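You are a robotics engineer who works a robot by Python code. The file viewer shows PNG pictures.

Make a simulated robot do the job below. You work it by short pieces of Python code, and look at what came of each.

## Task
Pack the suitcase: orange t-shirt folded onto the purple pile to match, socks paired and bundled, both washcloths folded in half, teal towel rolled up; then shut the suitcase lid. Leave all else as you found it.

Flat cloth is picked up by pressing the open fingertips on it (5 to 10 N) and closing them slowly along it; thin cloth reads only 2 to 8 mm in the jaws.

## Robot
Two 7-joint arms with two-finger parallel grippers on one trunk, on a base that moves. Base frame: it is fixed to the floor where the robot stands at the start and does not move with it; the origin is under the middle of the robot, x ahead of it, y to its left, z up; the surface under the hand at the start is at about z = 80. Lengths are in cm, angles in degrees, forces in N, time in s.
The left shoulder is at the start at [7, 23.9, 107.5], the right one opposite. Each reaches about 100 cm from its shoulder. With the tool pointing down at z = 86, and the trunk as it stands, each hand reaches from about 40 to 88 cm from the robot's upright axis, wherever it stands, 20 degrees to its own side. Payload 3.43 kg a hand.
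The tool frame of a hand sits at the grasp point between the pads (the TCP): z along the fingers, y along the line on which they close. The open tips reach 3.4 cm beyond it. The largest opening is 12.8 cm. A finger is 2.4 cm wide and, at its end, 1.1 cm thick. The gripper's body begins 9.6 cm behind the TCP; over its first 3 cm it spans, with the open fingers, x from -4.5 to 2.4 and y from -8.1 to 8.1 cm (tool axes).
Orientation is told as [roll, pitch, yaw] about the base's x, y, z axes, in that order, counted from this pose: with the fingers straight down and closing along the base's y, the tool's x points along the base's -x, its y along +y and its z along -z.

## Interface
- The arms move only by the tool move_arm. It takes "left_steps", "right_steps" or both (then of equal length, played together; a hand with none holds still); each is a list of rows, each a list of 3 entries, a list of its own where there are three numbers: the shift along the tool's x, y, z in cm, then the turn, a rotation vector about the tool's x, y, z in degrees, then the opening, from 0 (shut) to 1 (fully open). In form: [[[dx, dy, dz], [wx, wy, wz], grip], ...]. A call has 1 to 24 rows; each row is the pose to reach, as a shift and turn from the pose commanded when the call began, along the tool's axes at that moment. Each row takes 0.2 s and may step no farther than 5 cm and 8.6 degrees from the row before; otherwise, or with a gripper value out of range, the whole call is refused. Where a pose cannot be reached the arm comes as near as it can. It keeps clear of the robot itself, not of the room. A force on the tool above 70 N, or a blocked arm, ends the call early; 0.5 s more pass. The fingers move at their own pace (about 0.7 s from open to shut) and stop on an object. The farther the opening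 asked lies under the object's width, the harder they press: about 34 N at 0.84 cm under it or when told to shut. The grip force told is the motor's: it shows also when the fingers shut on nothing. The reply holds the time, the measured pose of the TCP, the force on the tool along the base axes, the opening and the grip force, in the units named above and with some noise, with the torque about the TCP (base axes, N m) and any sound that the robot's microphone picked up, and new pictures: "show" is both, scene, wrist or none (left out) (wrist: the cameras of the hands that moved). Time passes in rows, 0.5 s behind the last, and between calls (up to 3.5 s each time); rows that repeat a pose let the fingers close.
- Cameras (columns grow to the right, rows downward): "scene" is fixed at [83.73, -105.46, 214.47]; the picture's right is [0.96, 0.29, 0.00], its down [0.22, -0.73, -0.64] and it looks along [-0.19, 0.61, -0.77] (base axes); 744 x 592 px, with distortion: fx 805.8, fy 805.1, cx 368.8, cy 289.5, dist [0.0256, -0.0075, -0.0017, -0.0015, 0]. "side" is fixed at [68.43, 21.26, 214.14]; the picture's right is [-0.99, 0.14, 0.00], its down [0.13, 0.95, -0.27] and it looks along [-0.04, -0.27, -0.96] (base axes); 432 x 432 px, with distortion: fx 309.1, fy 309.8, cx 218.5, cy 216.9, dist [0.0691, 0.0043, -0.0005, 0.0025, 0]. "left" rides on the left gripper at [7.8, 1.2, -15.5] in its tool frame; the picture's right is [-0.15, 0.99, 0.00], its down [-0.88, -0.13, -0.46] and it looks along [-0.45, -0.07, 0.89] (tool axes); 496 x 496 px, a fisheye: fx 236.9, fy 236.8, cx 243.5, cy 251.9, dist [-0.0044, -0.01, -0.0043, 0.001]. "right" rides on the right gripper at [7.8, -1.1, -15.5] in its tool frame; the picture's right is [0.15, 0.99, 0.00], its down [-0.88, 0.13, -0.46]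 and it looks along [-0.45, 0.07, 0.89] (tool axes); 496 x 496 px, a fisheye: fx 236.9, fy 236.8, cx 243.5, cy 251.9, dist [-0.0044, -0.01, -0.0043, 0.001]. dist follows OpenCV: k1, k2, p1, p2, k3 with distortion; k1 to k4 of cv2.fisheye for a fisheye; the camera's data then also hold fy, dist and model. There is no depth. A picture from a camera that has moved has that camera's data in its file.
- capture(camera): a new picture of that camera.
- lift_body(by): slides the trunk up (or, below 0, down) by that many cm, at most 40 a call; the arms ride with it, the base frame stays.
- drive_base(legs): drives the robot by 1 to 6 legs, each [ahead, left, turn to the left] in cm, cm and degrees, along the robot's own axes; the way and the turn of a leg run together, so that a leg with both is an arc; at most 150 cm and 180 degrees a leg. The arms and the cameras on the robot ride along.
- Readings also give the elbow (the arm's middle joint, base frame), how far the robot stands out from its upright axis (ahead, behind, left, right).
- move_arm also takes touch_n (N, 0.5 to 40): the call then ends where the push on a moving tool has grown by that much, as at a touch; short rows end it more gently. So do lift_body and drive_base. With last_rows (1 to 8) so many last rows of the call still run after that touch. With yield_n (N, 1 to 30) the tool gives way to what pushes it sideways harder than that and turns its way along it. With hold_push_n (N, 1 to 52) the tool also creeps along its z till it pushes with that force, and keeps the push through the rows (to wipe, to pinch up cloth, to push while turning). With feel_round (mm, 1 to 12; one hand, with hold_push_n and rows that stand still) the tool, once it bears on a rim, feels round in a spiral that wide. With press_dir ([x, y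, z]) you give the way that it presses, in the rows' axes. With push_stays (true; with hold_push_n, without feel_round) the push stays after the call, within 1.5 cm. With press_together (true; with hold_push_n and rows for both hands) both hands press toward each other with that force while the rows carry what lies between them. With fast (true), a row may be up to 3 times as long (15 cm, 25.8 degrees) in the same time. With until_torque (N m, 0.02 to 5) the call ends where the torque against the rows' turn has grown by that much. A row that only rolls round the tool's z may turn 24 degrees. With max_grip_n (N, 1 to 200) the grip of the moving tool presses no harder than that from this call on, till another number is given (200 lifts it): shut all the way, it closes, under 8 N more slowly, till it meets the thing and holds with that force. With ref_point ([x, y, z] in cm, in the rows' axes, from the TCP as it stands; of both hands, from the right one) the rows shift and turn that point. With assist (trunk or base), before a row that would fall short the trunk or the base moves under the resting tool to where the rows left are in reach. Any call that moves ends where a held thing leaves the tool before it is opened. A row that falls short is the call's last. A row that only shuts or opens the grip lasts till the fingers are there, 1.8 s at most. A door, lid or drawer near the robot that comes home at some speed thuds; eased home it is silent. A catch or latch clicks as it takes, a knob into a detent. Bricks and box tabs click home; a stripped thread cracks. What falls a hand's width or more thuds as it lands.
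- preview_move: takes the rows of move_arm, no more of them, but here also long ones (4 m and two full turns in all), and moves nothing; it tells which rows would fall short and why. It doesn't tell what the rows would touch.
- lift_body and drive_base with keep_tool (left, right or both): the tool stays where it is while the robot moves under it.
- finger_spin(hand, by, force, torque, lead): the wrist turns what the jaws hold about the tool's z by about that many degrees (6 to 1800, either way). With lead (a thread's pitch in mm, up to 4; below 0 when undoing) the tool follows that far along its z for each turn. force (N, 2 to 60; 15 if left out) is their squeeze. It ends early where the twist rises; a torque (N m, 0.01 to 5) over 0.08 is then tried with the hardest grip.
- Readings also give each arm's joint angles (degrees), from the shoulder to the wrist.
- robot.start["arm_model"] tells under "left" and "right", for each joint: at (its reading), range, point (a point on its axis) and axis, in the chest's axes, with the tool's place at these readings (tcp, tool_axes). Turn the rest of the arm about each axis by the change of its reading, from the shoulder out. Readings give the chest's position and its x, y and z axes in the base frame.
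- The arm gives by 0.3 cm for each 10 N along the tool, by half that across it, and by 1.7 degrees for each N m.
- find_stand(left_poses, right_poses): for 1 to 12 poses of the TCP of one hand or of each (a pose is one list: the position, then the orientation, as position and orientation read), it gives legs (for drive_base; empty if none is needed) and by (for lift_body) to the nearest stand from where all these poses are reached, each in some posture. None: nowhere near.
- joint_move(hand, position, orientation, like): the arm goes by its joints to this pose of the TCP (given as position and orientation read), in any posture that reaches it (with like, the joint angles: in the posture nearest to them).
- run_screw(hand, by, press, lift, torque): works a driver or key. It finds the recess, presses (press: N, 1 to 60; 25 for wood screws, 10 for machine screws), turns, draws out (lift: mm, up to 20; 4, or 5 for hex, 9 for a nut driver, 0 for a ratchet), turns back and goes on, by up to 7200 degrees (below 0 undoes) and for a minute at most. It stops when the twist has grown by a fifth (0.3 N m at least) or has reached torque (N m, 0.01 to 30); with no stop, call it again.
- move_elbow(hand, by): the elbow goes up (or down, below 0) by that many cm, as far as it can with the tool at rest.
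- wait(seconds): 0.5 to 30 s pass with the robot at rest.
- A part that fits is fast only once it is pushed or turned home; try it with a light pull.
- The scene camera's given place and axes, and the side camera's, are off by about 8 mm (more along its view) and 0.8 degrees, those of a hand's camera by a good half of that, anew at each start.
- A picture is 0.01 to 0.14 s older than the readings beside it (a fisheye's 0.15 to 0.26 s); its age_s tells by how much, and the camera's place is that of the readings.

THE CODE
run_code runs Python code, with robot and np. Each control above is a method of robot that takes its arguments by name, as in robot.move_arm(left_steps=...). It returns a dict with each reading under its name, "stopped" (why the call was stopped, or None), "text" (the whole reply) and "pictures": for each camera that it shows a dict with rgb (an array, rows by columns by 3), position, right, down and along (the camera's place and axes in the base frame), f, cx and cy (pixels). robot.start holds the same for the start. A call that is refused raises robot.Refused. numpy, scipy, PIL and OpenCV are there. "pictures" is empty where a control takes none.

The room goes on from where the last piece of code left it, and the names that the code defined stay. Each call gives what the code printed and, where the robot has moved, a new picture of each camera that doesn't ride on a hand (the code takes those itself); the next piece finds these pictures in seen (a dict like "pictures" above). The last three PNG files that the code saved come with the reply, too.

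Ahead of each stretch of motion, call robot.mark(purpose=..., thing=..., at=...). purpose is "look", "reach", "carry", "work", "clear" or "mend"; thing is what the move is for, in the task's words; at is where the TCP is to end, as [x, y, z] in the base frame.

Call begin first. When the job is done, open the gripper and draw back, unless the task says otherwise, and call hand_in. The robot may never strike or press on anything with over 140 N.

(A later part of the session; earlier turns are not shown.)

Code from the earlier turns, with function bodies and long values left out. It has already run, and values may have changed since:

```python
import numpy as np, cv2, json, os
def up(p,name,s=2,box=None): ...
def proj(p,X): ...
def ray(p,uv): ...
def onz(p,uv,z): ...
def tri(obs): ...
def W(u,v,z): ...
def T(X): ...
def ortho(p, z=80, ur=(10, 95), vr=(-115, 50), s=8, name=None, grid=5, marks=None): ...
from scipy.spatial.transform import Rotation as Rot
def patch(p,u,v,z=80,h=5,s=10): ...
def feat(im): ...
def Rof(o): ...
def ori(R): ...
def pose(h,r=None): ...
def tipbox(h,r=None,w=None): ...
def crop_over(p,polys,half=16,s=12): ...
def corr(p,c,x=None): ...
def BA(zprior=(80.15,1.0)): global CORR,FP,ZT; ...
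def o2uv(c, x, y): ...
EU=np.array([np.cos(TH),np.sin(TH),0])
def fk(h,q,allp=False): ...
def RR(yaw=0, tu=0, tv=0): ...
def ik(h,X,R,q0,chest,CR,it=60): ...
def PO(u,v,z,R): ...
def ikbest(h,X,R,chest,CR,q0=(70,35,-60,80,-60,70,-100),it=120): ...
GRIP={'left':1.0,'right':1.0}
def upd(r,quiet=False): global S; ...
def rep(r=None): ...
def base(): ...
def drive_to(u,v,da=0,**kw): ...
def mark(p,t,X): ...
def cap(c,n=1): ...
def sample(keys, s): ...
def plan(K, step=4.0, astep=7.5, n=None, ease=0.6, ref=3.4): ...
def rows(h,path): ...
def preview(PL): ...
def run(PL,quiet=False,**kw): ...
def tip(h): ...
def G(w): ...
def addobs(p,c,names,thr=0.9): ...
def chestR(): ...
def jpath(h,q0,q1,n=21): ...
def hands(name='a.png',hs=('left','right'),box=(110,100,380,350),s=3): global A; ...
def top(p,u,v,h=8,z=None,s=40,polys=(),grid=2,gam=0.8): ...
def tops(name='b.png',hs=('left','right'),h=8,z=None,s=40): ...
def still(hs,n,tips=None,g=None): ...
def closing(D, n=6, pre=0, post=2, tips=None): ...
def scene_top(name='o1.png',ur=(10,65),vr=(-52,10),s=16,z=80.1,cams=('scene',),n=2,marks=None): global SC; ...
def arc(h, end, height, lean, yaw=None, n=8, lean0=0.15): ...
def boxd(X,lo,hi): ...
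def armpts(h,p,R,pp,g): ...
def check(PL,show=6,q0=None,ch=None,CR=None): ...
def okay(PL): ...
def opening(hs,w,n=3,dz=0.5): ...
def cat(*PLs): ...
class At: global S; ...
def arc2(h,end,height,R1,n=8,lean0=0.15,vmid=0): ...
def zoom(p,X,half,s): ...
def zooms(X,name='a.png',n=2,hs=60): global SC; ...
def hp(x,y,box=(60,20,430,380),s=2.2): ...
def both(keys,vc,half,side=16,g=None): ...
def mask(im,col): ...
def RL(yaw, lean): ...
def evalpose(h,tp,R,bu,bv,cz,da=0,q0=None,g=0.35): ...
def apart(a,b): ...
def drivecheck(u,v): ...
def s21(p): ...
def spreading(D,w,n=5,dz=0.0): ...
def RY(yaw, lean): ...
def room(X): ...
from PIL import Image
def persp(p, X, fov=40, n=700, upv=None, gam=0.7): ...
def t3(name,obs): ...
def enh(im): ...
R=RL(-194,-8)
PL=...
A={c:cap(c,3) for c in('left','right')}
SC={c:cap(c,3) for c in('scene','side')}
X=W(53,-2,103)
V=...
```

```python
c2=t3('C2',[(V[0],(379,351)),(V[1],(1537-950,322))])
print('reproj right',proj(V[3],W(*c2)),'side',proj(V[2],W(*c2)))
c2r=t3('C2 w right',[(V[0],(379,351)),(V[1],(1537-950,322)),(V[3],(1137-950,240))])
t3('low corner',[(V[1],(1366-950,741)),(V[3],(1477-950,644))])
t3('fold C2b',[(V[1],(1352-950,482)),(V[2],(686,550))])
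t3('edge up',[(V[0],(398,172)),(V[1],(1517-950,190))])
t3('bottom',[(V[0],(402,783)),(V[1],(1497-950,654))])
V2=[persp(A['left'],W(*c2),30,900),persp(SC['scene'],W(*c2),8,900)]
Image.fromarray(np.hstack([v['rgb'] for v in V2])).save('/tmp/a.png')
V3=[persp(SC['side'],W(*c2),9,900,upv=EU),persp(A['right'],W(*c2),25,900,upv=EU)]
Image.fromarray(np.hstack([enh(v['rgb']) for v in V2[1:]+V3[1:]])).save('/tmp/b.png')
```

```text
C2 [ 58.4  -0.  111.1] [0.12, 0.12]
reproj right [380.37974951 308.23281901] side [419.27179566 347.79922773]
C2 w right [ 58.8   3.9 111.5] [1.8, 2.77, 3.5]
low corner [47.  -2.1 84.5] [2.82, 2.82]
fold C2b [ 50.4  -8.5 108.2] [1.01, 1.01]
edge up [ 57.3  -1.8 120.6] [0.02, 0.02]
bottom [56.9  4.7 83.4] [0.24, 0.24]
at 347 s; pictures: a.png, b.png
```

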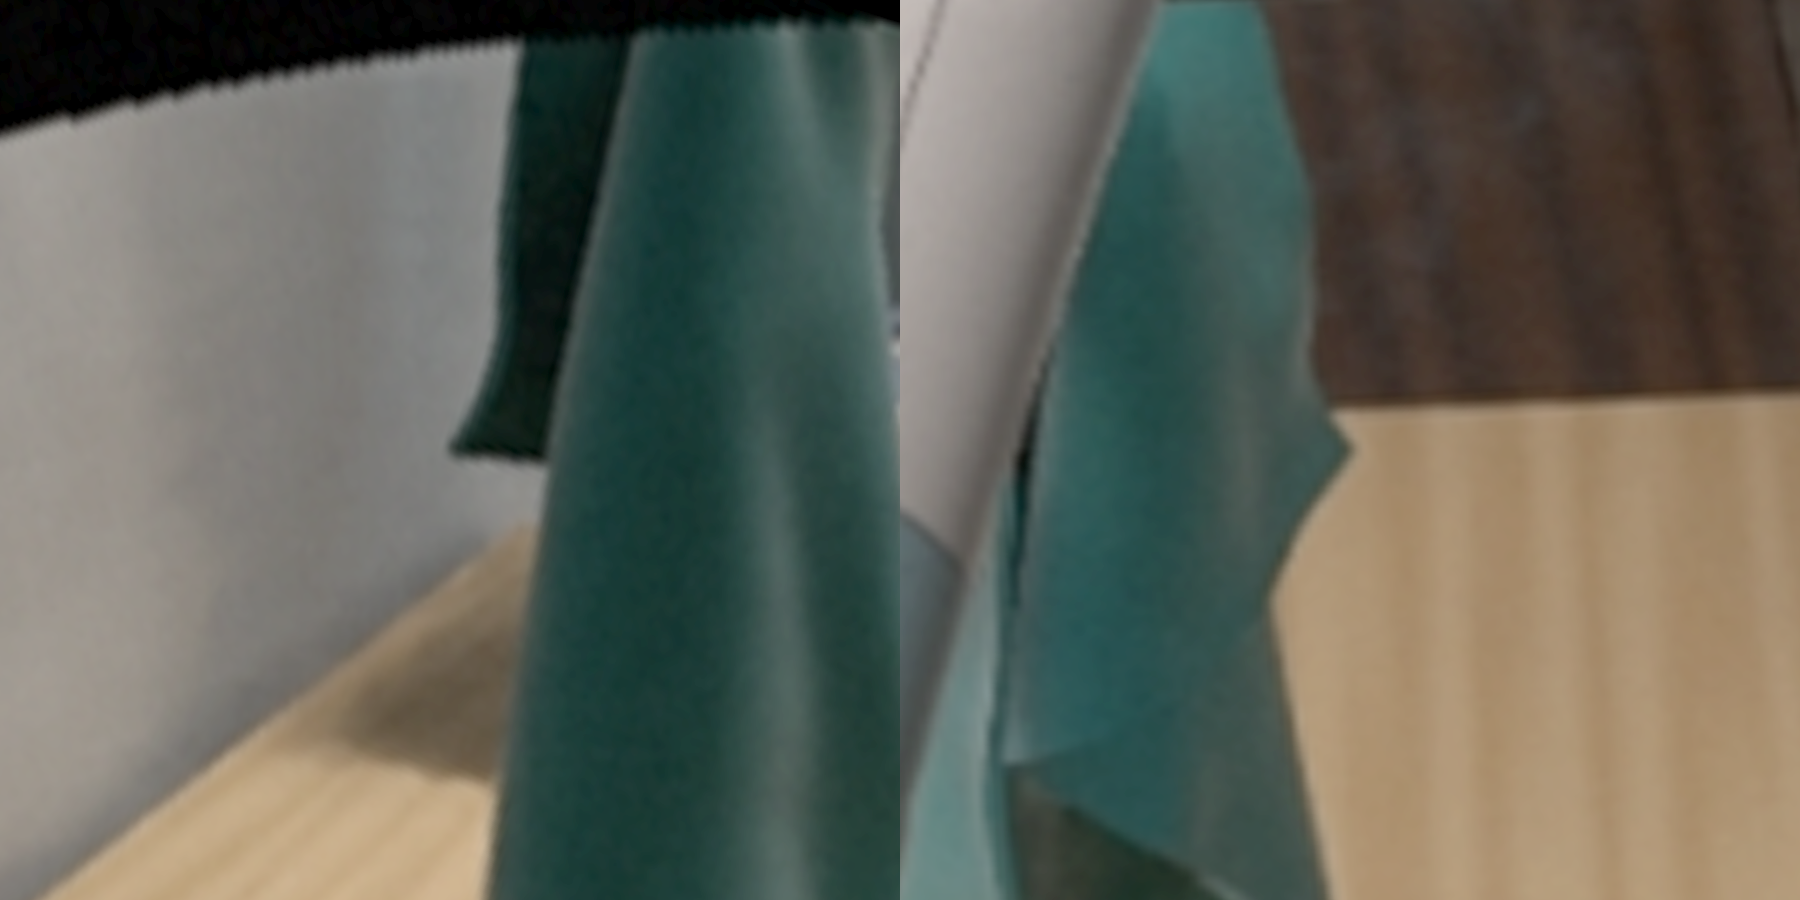

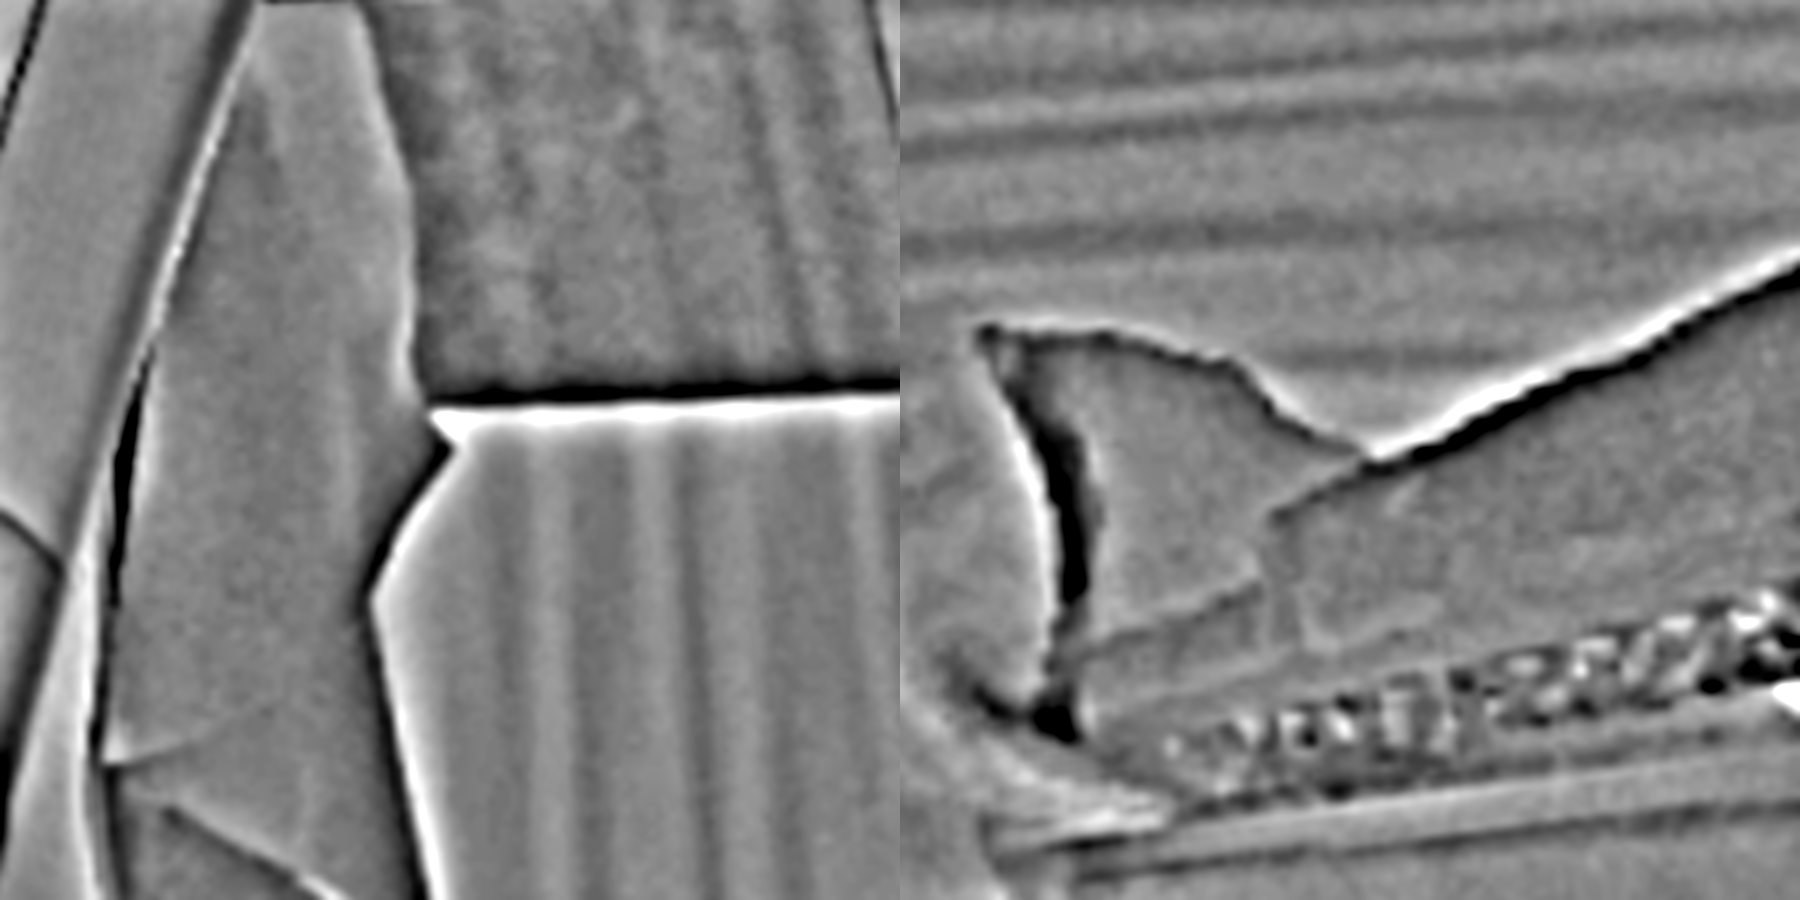

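```python
for nm,px in [('a',(328,262)),('b',(390,315)),('c',(250,243))]:
    t3(nm+' R+L',[(V[3],px),(V[0],(379,351))]);t3(nm+' R+S',[(V[3],px),(V[1],(587,322))])
print(T(A['left']['position']),T(A['right']['position']),T(SC['side']['position']),T(SC['scene']['position']))
ims=[]
for v in [persp(A['left'],W(*c2),60,700),persp(SC['scene'],W(*c2),14,700),persp(SC['side'],W(*c2),14,700,upv=EU),persp(A['right'],W(*c2),45,700,upv=EU)]:
    im=v['rgb'].copy()
    for X,col in[(W(*c2),(255,0,0)),(W(57.3,-1.8,120.6),(255,255,0)),(W(*tip('right')),(0,0,255)),(W(56.9,4.7,83.4),(255,0,255))]:
        cv2.circle(im,tuple(proj(v,X).round().astype(int).tolist()),6,col,2)
    ims.append(im)
Image.fromarray(np.vstack([np.hstack(ims[:2]),np.hstack(ims[2:])])).save('/tmp/a.png')
```

```text
a R+L [ 58.9   1.3 111.7] [1.1, 1.1]
a R+S [ 59.5   1.9 110.1] [0.98, 0.98]
b R+L [ 58.3  -0.3 111. ] [0.11, 0.11]
b R+S [ 58.3  -0.4 111.4] [0.21, 0.21]
c R+L [ 58.7   3.6 112.5] [1.8, 1.8]
c R+S [ 60.4   5.6 107.7] [1.8, 1.8]
[ 45.38122525  37.14013674 119.13587674] [ 49.6928009   -9.74468973 145.69068162] [ 72.25646966   1.33271308 213.9018543 ] [  50.61420021 -126.32222989  216.36348163]
at 347 s; pictures: a.png
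```

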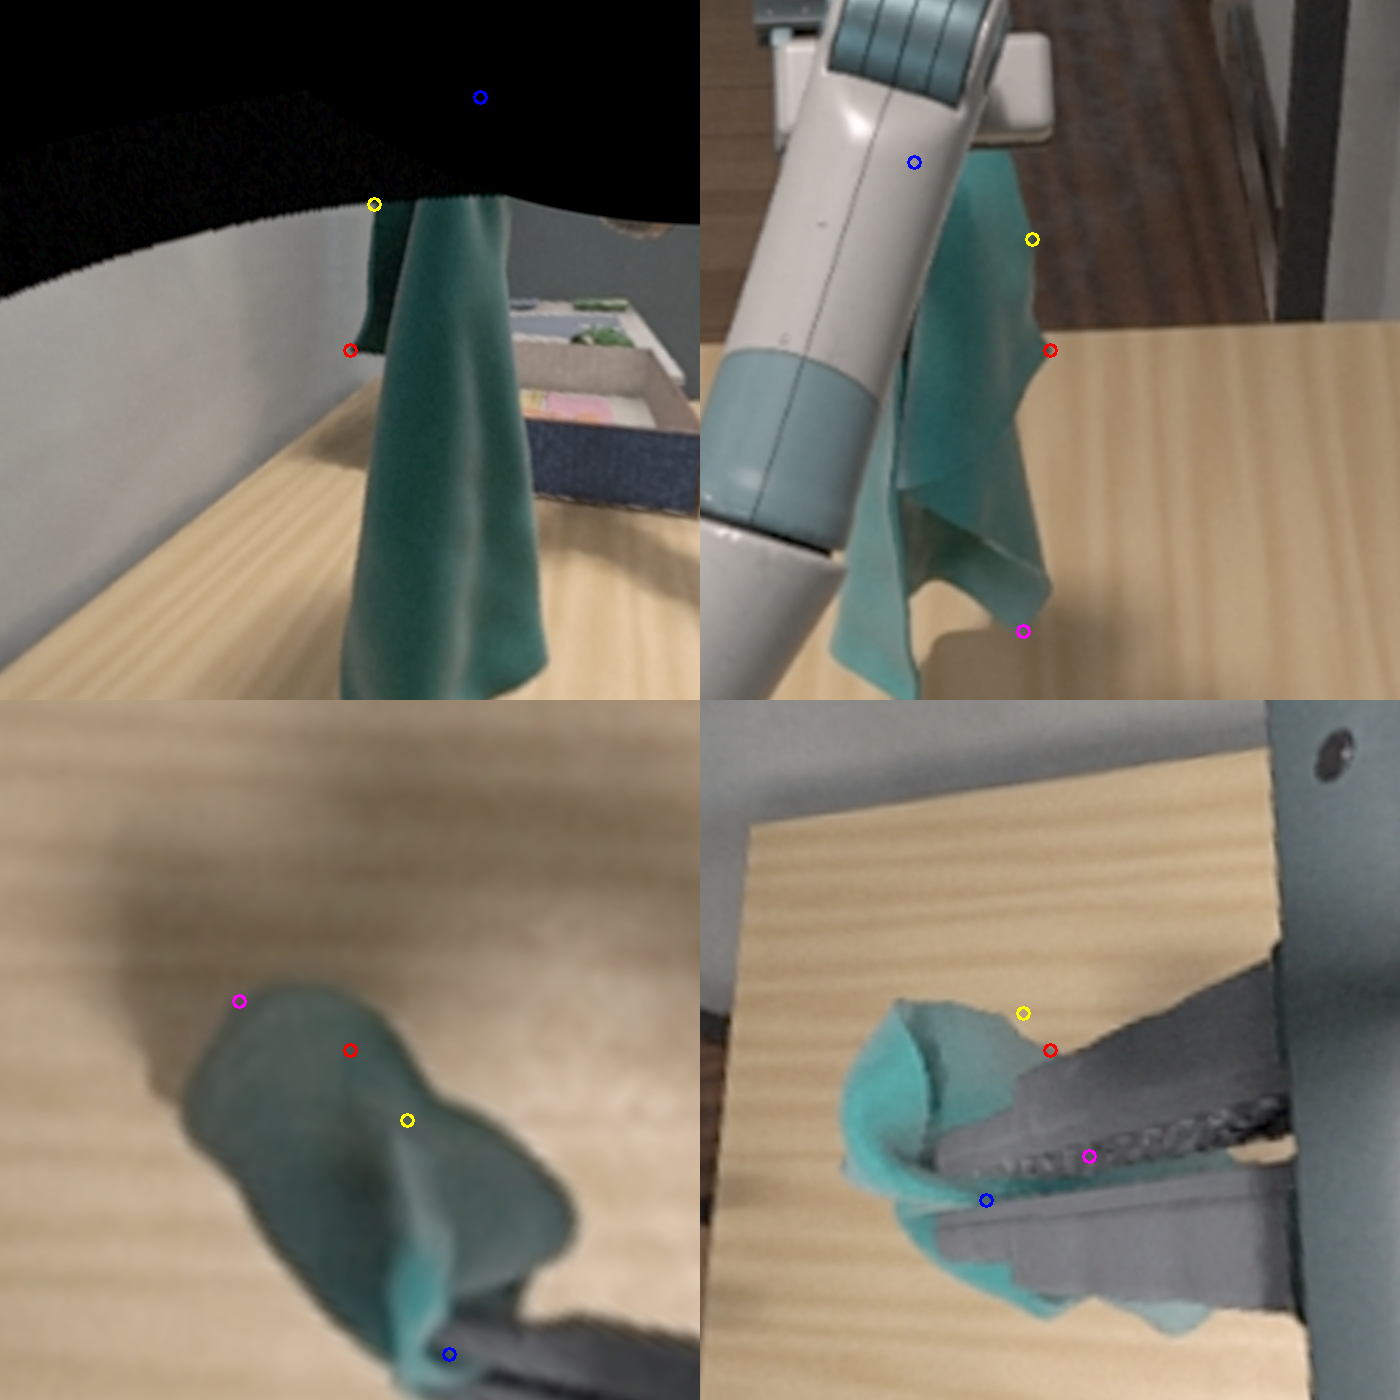

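```python
def rotz(a): return Rot.from_euler('z',a,degrees=True).as_matrix()
Rr=pose('right')[1];r0=tip('right')
PL=plan({'left':[(W(50,15,112),RR(90,0,62),G(5))],'right':[(W(50,-4,127),rotz(50)@Rr,None)]},step=2,astep=5)
print(len(PL['left']))
if okay(PL):
    mark('reach','teal towel',W(51,5,113))
    run(PL)
```

```text
12
 chk left ikerr 0.0 margin (26, np.int64(4)) {} qend [67, 50, -63, 117, -66, 50, -37]
 chk right ikerr 0.0 margin (1, np.int64(6)) {} qend [92, 35, -60, 82, -46, 114, -70]
 chk arms apart 25.2 row 11
12 rows: every row is in reach
t 350.1 stopped: None {}
  l tcp [ 49.97  17.98 113.58] tip [ 49.97  14.98 111.98] zax [ 0.   -0.88 -0.47] yax [-1.    0.   -0.01] F [1.1 2.8 1.5] w 5.04 gf 0.1 q [67, 50, -63, 118, -67, 50, -37]
  r tcp [ 51.72  -5.47 129.51] tip [ 49.98  -4.01 126.98] zax [-0.51  0.43 -0.75] yax [ 0.65  0.76 -0.  ] F [-0.5  2.6 -1.7] w 0.58 gf 26.0 q [96, 37, -68, 83, -43, 110, -73]
at 350 s; pictures: scene, side
```

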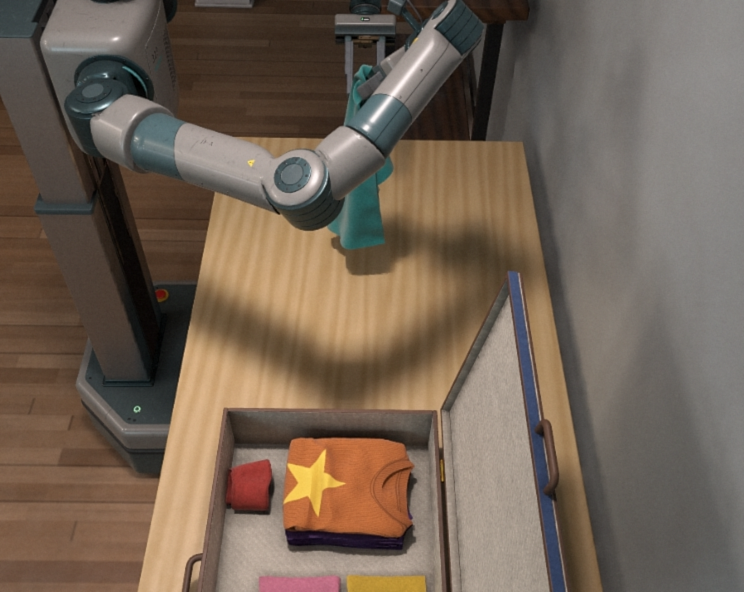

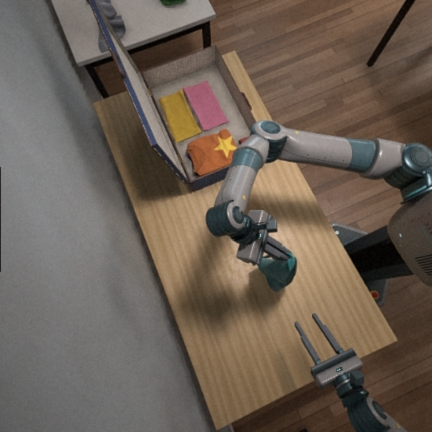

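```python
A={c:cap(c,3) for c in('left','right')};SC={c:cap(c,3) for c in('scene','side')}
X=W(52,2,111)
V=[persp(A['left'],X,60,950),persp(SC['scene'],X,14,950),persp(SC['side'],X,14,950,upv=EU),persp(A['right'],X,45,950,upv=EU)]
Image.fromarray(np.hstack([v['rgb'] for v in V[:2]])).save('/tmp/a.png')
Image.fromarray(np.hstack([v['rgb'] for v in V[2:]])).save('/tmp/b.png')
```

```text
at 351 s; pictures: a.png, b.png
```

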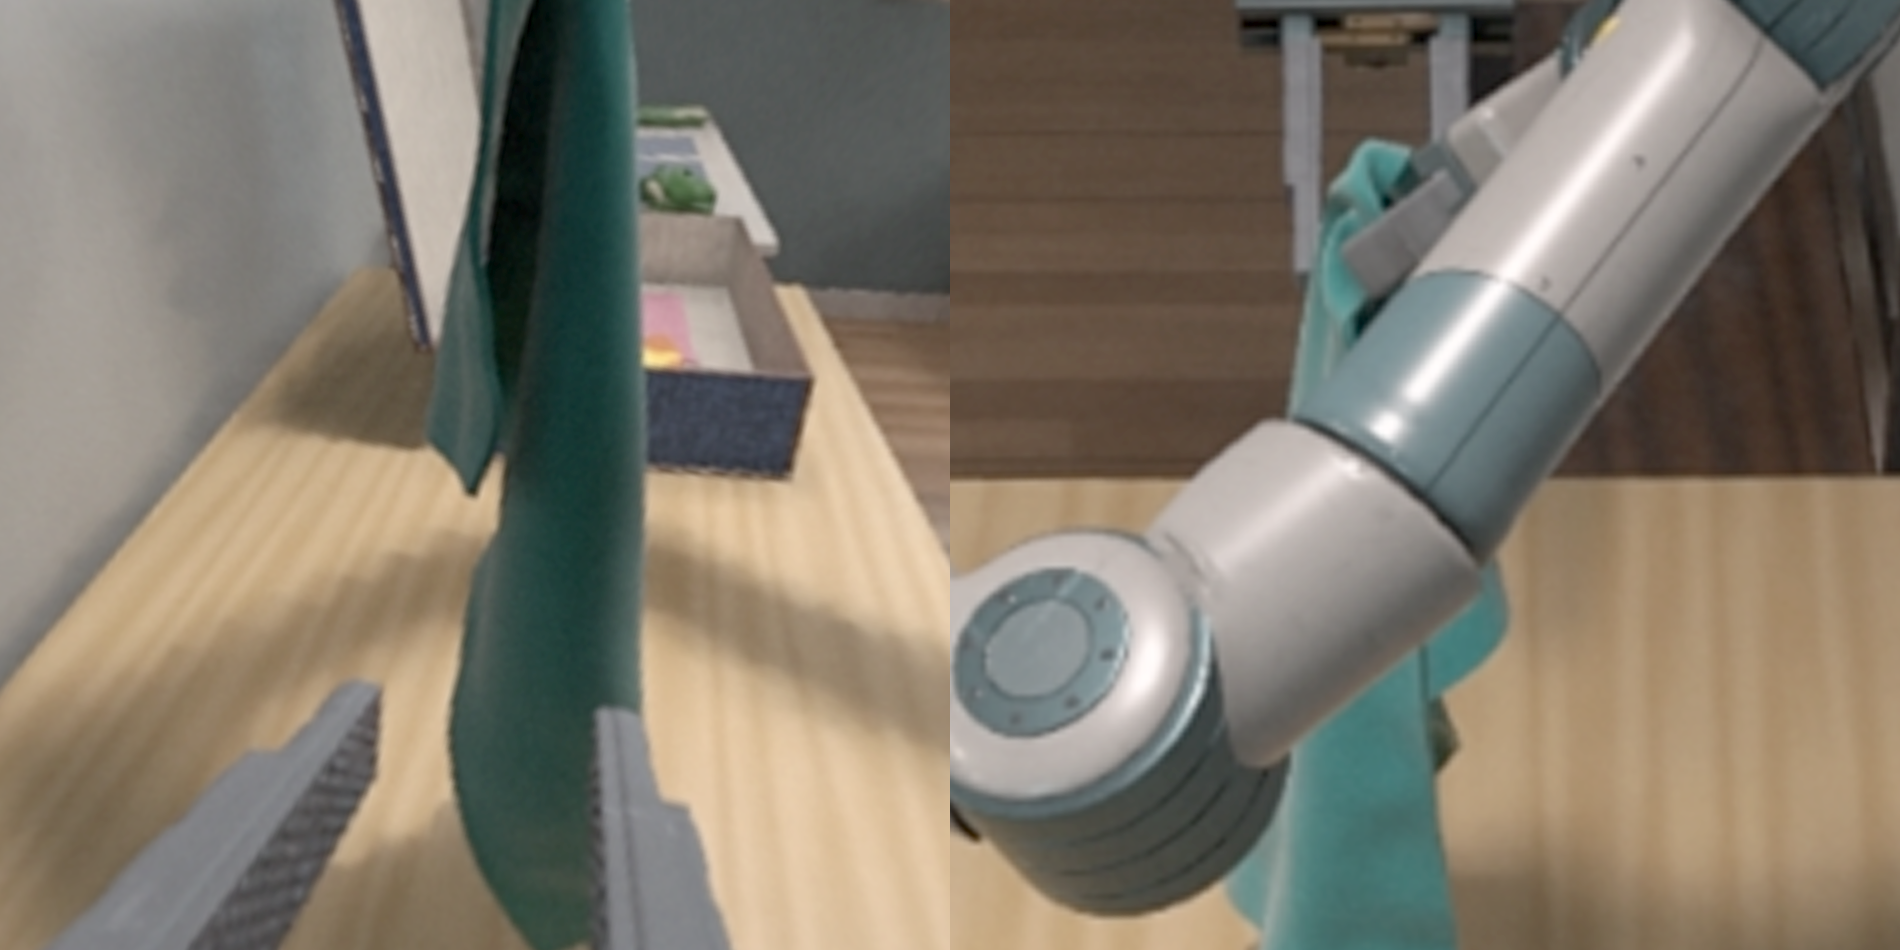

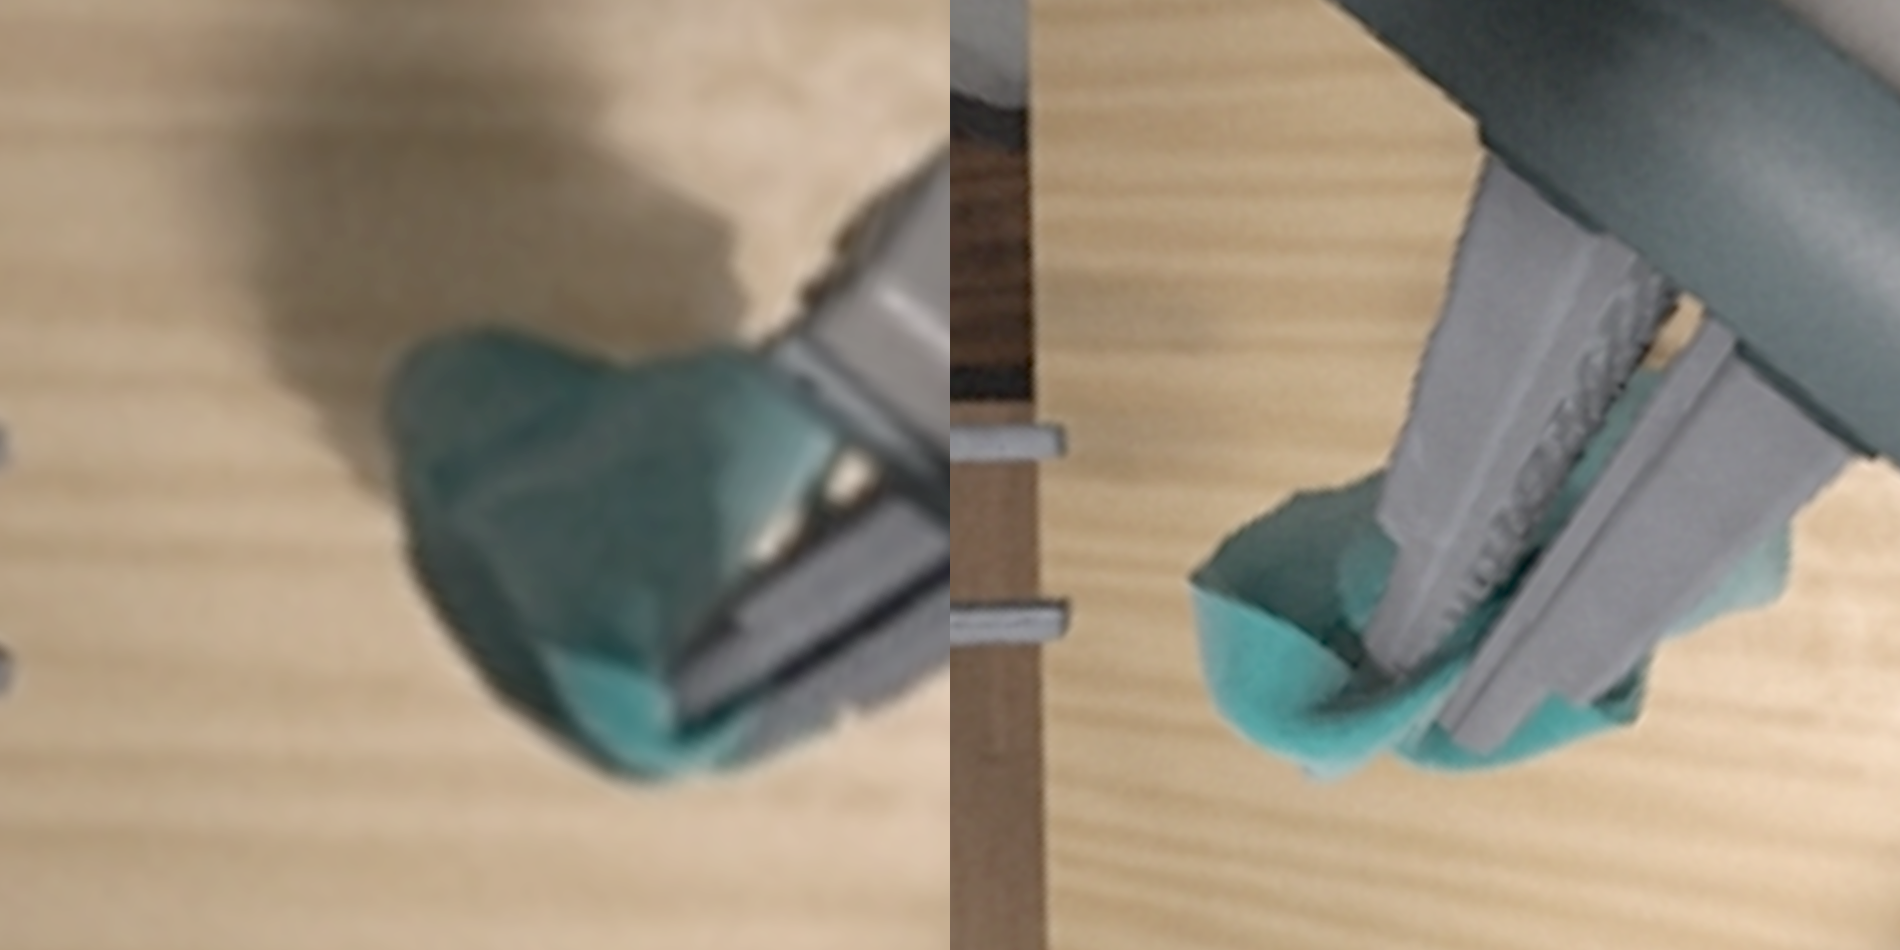

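```python
t3('R+L',[(V[3],(1385-950,470)),(V[0],(472,494))])
t3('R+L 2',[(V[3],(1297-950,493)),(V[0],(472,494))])
t3('S+L',[(V[2],(430,480)),(V[0],(472,494))])
t3('S+L left pt',[(V[2],(730,350)),(V[0],(428,435))])
t3('R+L kink',[(V[3],(1297-950,493)),(V[0],(488,270))])
print(proj(V[0],W(52.7,3.3,111.1)),proj(V[3],W(52.7,3.3,111.1)),proj(V[2],W(52.7,3.3,111.1)))
for v_ in (1,2,3,4,5):
    d=T(ray(V[0],(472,494))[0]);o=T(V[0]['position']);print(v_,(o+d*(v_-o[1])/d[1]).round(1))
d=T(ray(V[0],(428,435))[0]);print([(o+d*(v_-o[1])/d[1]).round(1) for v_ in(-8,-4,0)])
for px in[(495,400),(488,270),(497,150),(505,440),(525,380),(545,250)]:
    d=T(ray(V[0],px)[0]);print(px,[(o+d*(v_-o[1])/d[1]).round(1) for v_ in(0,3)])
V2=[persp(A['left'],W(52.5,3,114),35,950),persp(SC['side'],W(52.5,3,112),9,950,upv=EU)]
Image.fromarray(np.hstack([V2[0]['rgb'],np.repeat(enh(V2[1]['rgb'])[...,None],3,2)])).save('/tmp/a.png')
```

```text
R+L [ 52.    3.3 111. ] [0.11, 0.11]
R+L 2 [ 51.5   5.7 112.6] [0.05, 0.05]
S+L [ 51.9   3.2 111. ] [0.04, 0.04]
S+L left pt [ 55.2  -5.  108.6] [0.11, 0.11]
R+L kink [ 51.8   2.7 119.2] [0.28, 0.28]
[450.90850885 489.87788642] [435.62403552 452.65710928] [426.92205991 450.26521404]
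1 [ 52.3   1.  109.5]
2 [ 52.1   2.  110.1]
3 [ 52.    3.  110.8]
4 [ 51.8   4.  111.5]
5 [ 51.7   5.  112.1]
[array([ 55.9,  -8. , 106.8]), array([ 55.1,  -4. , 109.1]), array([ 54.2,   0. , 111.4])]
(495, 400) [array([ 51.5,   0. , 113.2]), array([ 51.2,   3. , 114.7])]
(488, 270) [array([ 51.8,   0. , 118.3]), array([ 51.4,   3. , 119.3])]
(497, 150) [array([ 51.6,   0. , 122.3]), array([ 51.2,   3. , 122.9])]
(505, 440) [array([ 51.1,   0. , 111.5]), array([ 50.8,   3. , 113.2])]
(525, 380) [array([ 50.4,   0. , 114.1]), array([ 50.1,   3. , 115.6])]
(545, 250) [array([ 49.9,   0. , 119.1]), array([ 49.7,   3. , 120. ])]
at 351 s; pictures: a.png
```

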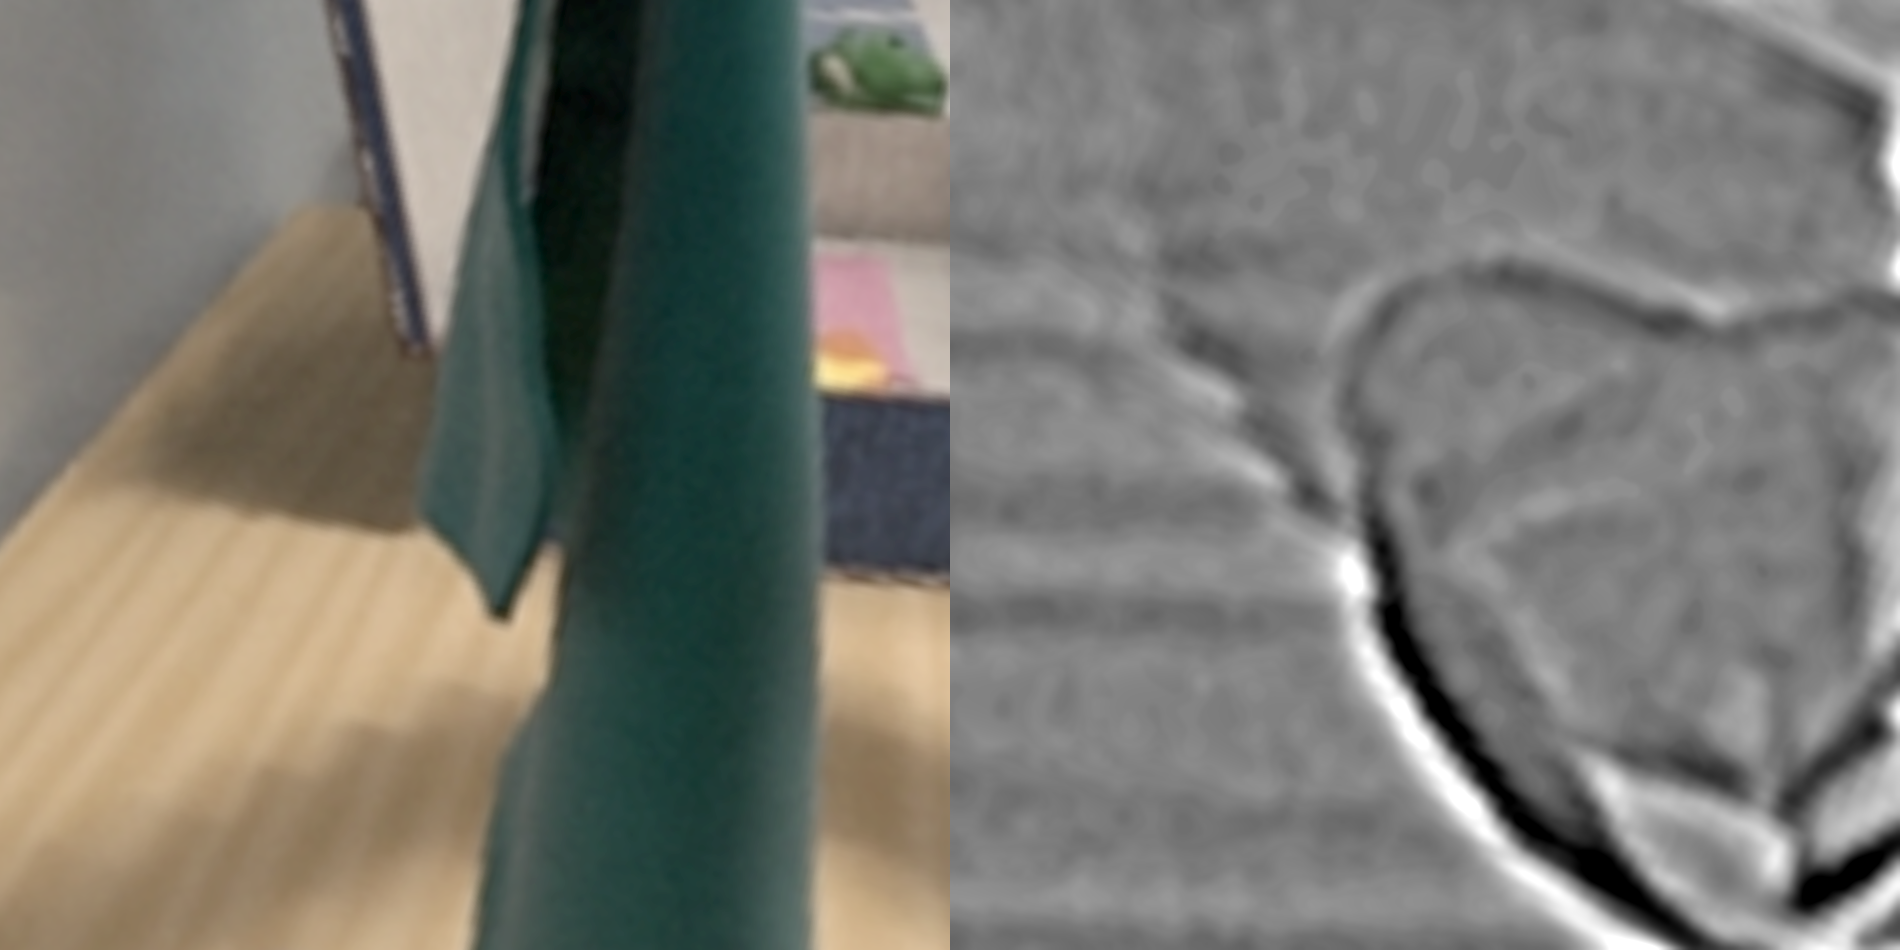

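```python
Rg=RL(105,-75);d=T(Rg[:,2]);n=np.array([0.966,0.259,0]);print(d,T(Rg[:,1]))
E=np.array([51.45,3.1,113.1])
PL=plan({'left':[(W(*(E+0.5*n-2.0*d)),Rg,G(3.8))]},step=2.5)
if okay(PL):
    run(PL)
    A={c:cap(c,3) for c in('left','right')};SC={c:cap(c,3) for c in('scene','side')}
    X=W(52,3,113)
    V=[persp(A['left'],X,45,950),persp(A['right'],X,35,950,upv=EU),persp(SC['side'],X,10,950,upv=EU)]
    Image.fromarray(np.hstack([v['rgb'] for v in V[:2]])).save('/tmp/a.png')
    Image.fromarray(V[2]['rgb']).save('/tmp/b.png')
```

```text
[ 0.25       -0.9330127  -0.25881905] [-0.96592583 -0.25881905  0.        ]
 chk left ikerr 0.1 margin (18, np.int64(4)) {} qend [64, 42, -69, 126, -109, 29, 5]
6 rows: every row is in reach
t 352.9 stopped: None {}
  l tcp [ 50.62   8.23 114.53] tip [ 51.48   5.06 113.65] zax [ 0.25 -0.93 -0.26] yax [-0.97 -0.26  0.  ] F [ 1.   2.1 -0.7] w 3.84 gf 0.0 q [63, 42, -67, 127, -110, 30, 6]
  r tcp [ 51.71  -5.52 129.51] tip [ 49.98  -4.06 126.98] zax [-0.51  0.43 -0.75] yax [ 0.65  0.76 -0.  ] F [-0.7  2.5 -1.5] w 0.58 gf 25.8 q [96, 37, -68, 83, -43, 110, -73]
at 353 s; pictures: scene, side, a.png, b.png
```

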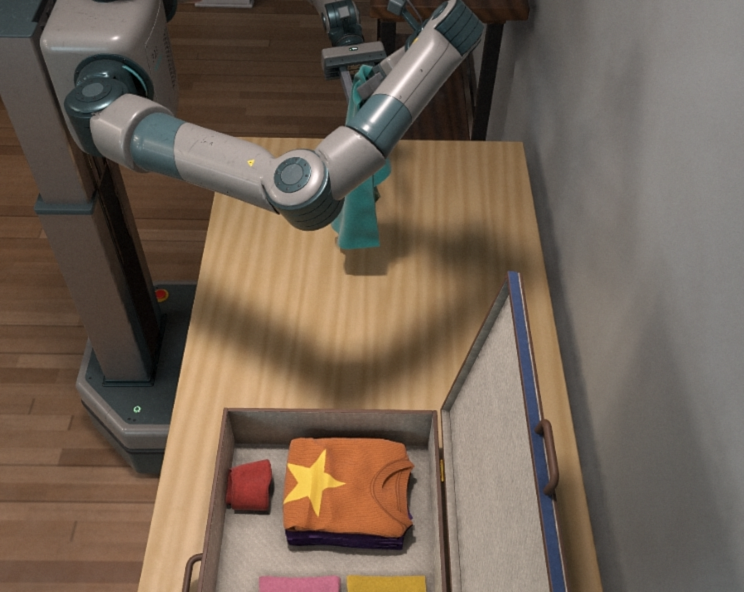

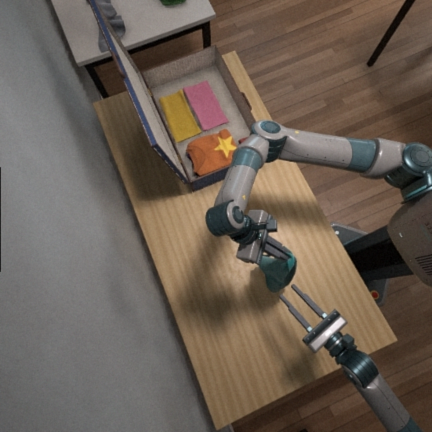

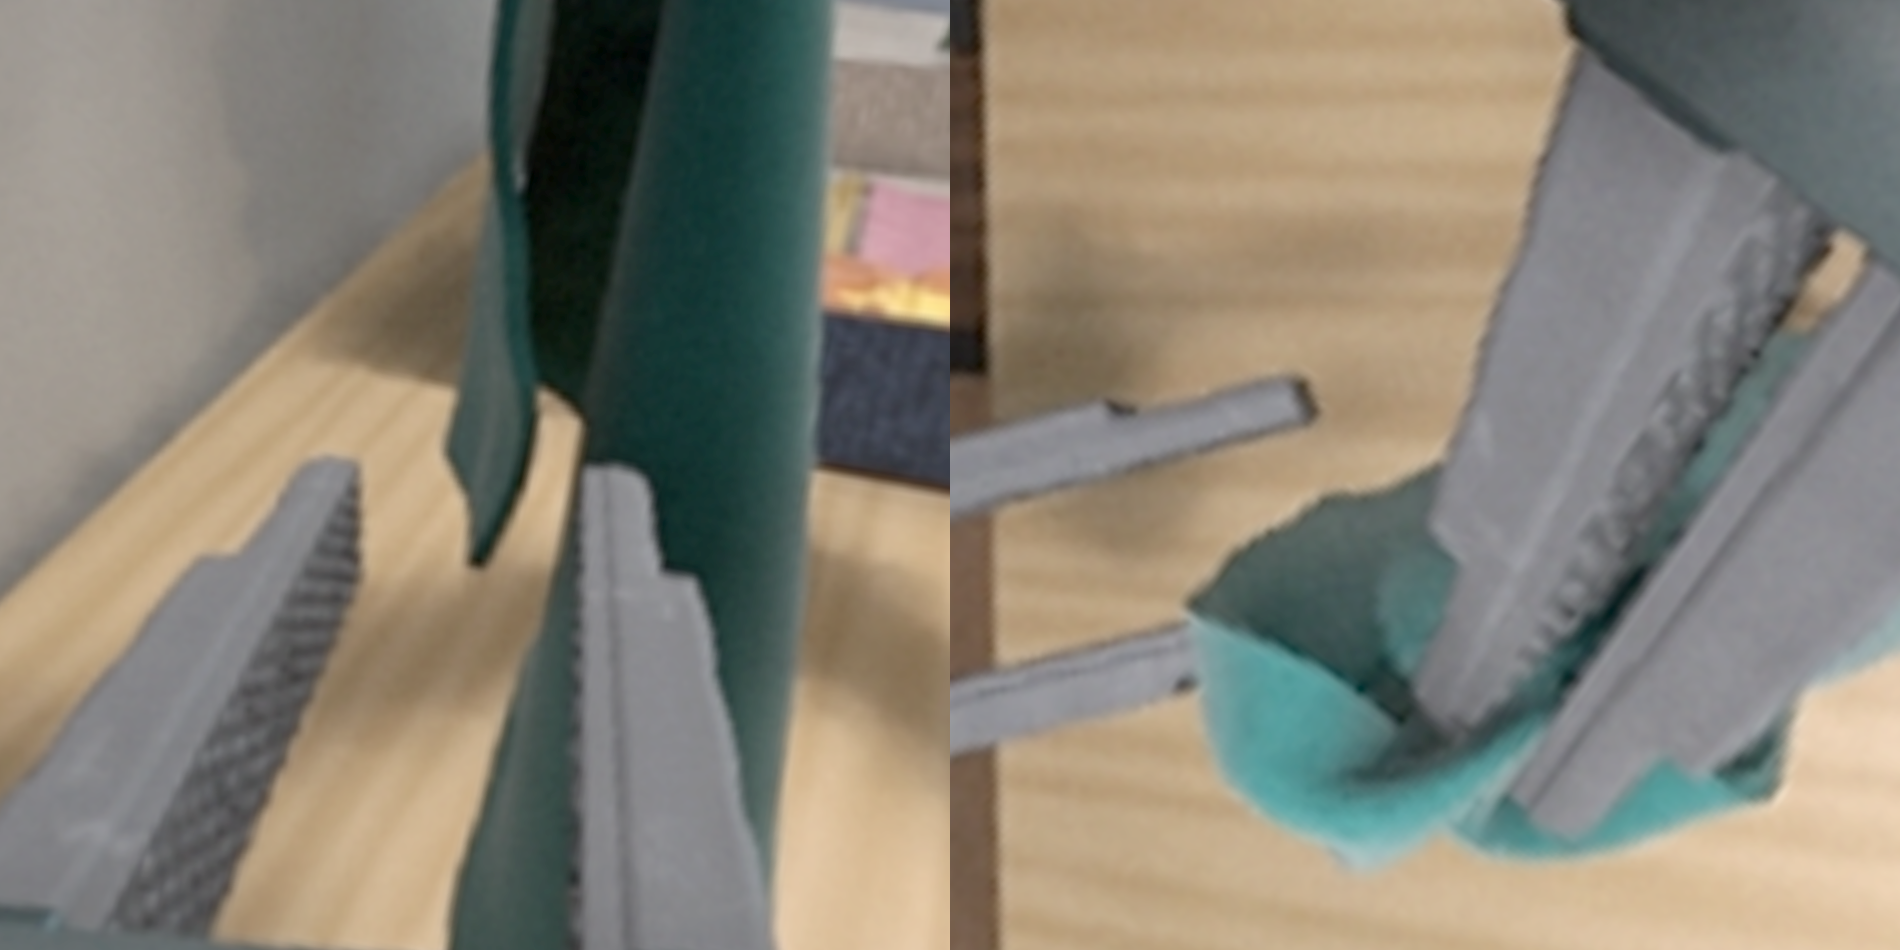

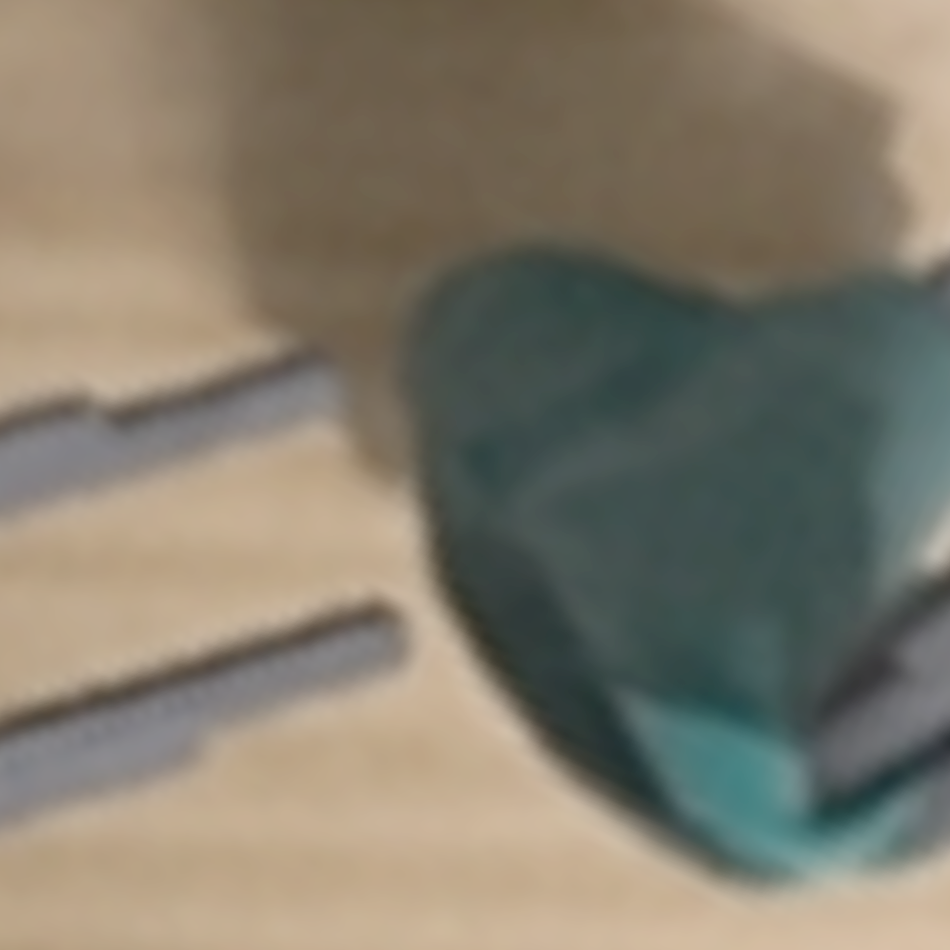

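```python
p,R=pose('left');tp=p+3.4*R[:,2]
for nm,px in[('corner',(479,568)),('edge',(505,520)),('edge',(525,465)),('edge',(533,410)),('edge',(528,330)),('lobe',(575,480)),('lobe',(585,420)),('lobe',(598,350)),('finger in',(585,468)),('finger2 in',(360,460))]:
    dd=ray(V[0],px)[0];o=V[0]['position'];a=R.T@(o-tp);b=R.T@dd
    print(nm,px,[(a+b*(z-a[2])/b[2]).round(2) for z in (0,2,4)])
```

```text
corner (479, 568) [array([-1.07,  0.33,  0.  ]), array([-1.98,  0.18,  2.  ]), array([-2.9 ,  0.03,  4.  ])]
edge (505, 520) [array([-0.1 ,  0.78,  0.  ]), array([-0.91,  0.67,  2.  ]), array([-1.72,  0.56,  4.  ])]
edge (525, 465) [array([0.96, 1.1 , 0.  ]), array([0.26, 1.02, 2.  ]), array([-0.44,  0.95,  4.  ])]
edge (533, 410) [array([1.97, 1.2 , 0.  ]), array([1.38, 1.14, 2.  ]), array([0.79, 1.08, 4.  ])]
edge (528, 330) [array([3.37, 1.06, 0.  ]), array([2.93, 0.98, 2.  ]), array([2.48, 0.91, 4.  ])]
lobe (575, 480) [array([0.73, 1.98, 0.  ]), array([0.  , 2.01, 2.  ]), array([-0.72,  2.03,  4.  ])]
lobe (585, 420) [array([1.84, 2.1 , 0.  ]), array([1.23, 2.13, 2.  ]), array([0.62, 2.17, 4.  ])]
lobe (598, 350) [array([3.08, 2.25, 0.  ]), array([2.6, 2.3, 2. ]), array([2.12, 2.35, 4.  ])]
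finger in (585, 468) [array([ 0.96,  2.15, -0.  ]), array([0.26, 2.19, 2.  ]), array([-0.44,  2.22,  4.  ])]
finger2 in (360, 460) [array([ 0.9 , -1.84,  0.  ]), array([ 0.19, -2.22,  2.  ]), array([-0.51, -2.6 ,  4.  ])]
at 353 s; pictures: none, as the robot has not moved
```

```python
p,R=pose('left');g=GRIP['left']
def at_(y,z): return p+R@[0,y,z]
L=[(at_(-0.45,0.4),R,g),(at_(-0.55,1.2),R,g),(at_(-0.55,2.2),R,g),(at_(-0.8,3.3),R,g),(at_(-1.1,4.4),R,g),(at_(-1.2,5.2),R,g),(at_(-1.2,5.3),R,g)]
run({'left':L})
A={c:cap(c,1) for c in('left','right')}
V=[persp(A['left'],W(52,1,113),45,950),persp(A['right'],W(52,1,113),35,950,upv=EU)]
Image.fromarray(np.hstack([v['rgb'] for v in V[:2]])).save('/tmp/a.png')
```

```text
t 355.0 stopped: None {}
  l tcp [ 53.07   3.63 113.18] tip [ 53.93   0.46 112.3 ] zax [ 0.25 -0.93 -0.26] yax [-0.97 -0.26  0.  ] F [1.5 1.  0.3] w 3.84 gf 0.1 q [62, 35, -68, 120, -113, 31, 6]
  r tcp [ 51.71  -5.55 129.52] tip [ 49.98  -4.08 126.99] zax [-0.51  0.43 -0.75] yax [ 0.65  0.76 -0.  ] F [-0.8  2.6 -1.7] w 0.58 gf 25.4 q [96, 37, -68, 83, -43, 110, -73]
at 356 s; pictures: scene, side, a.png
```

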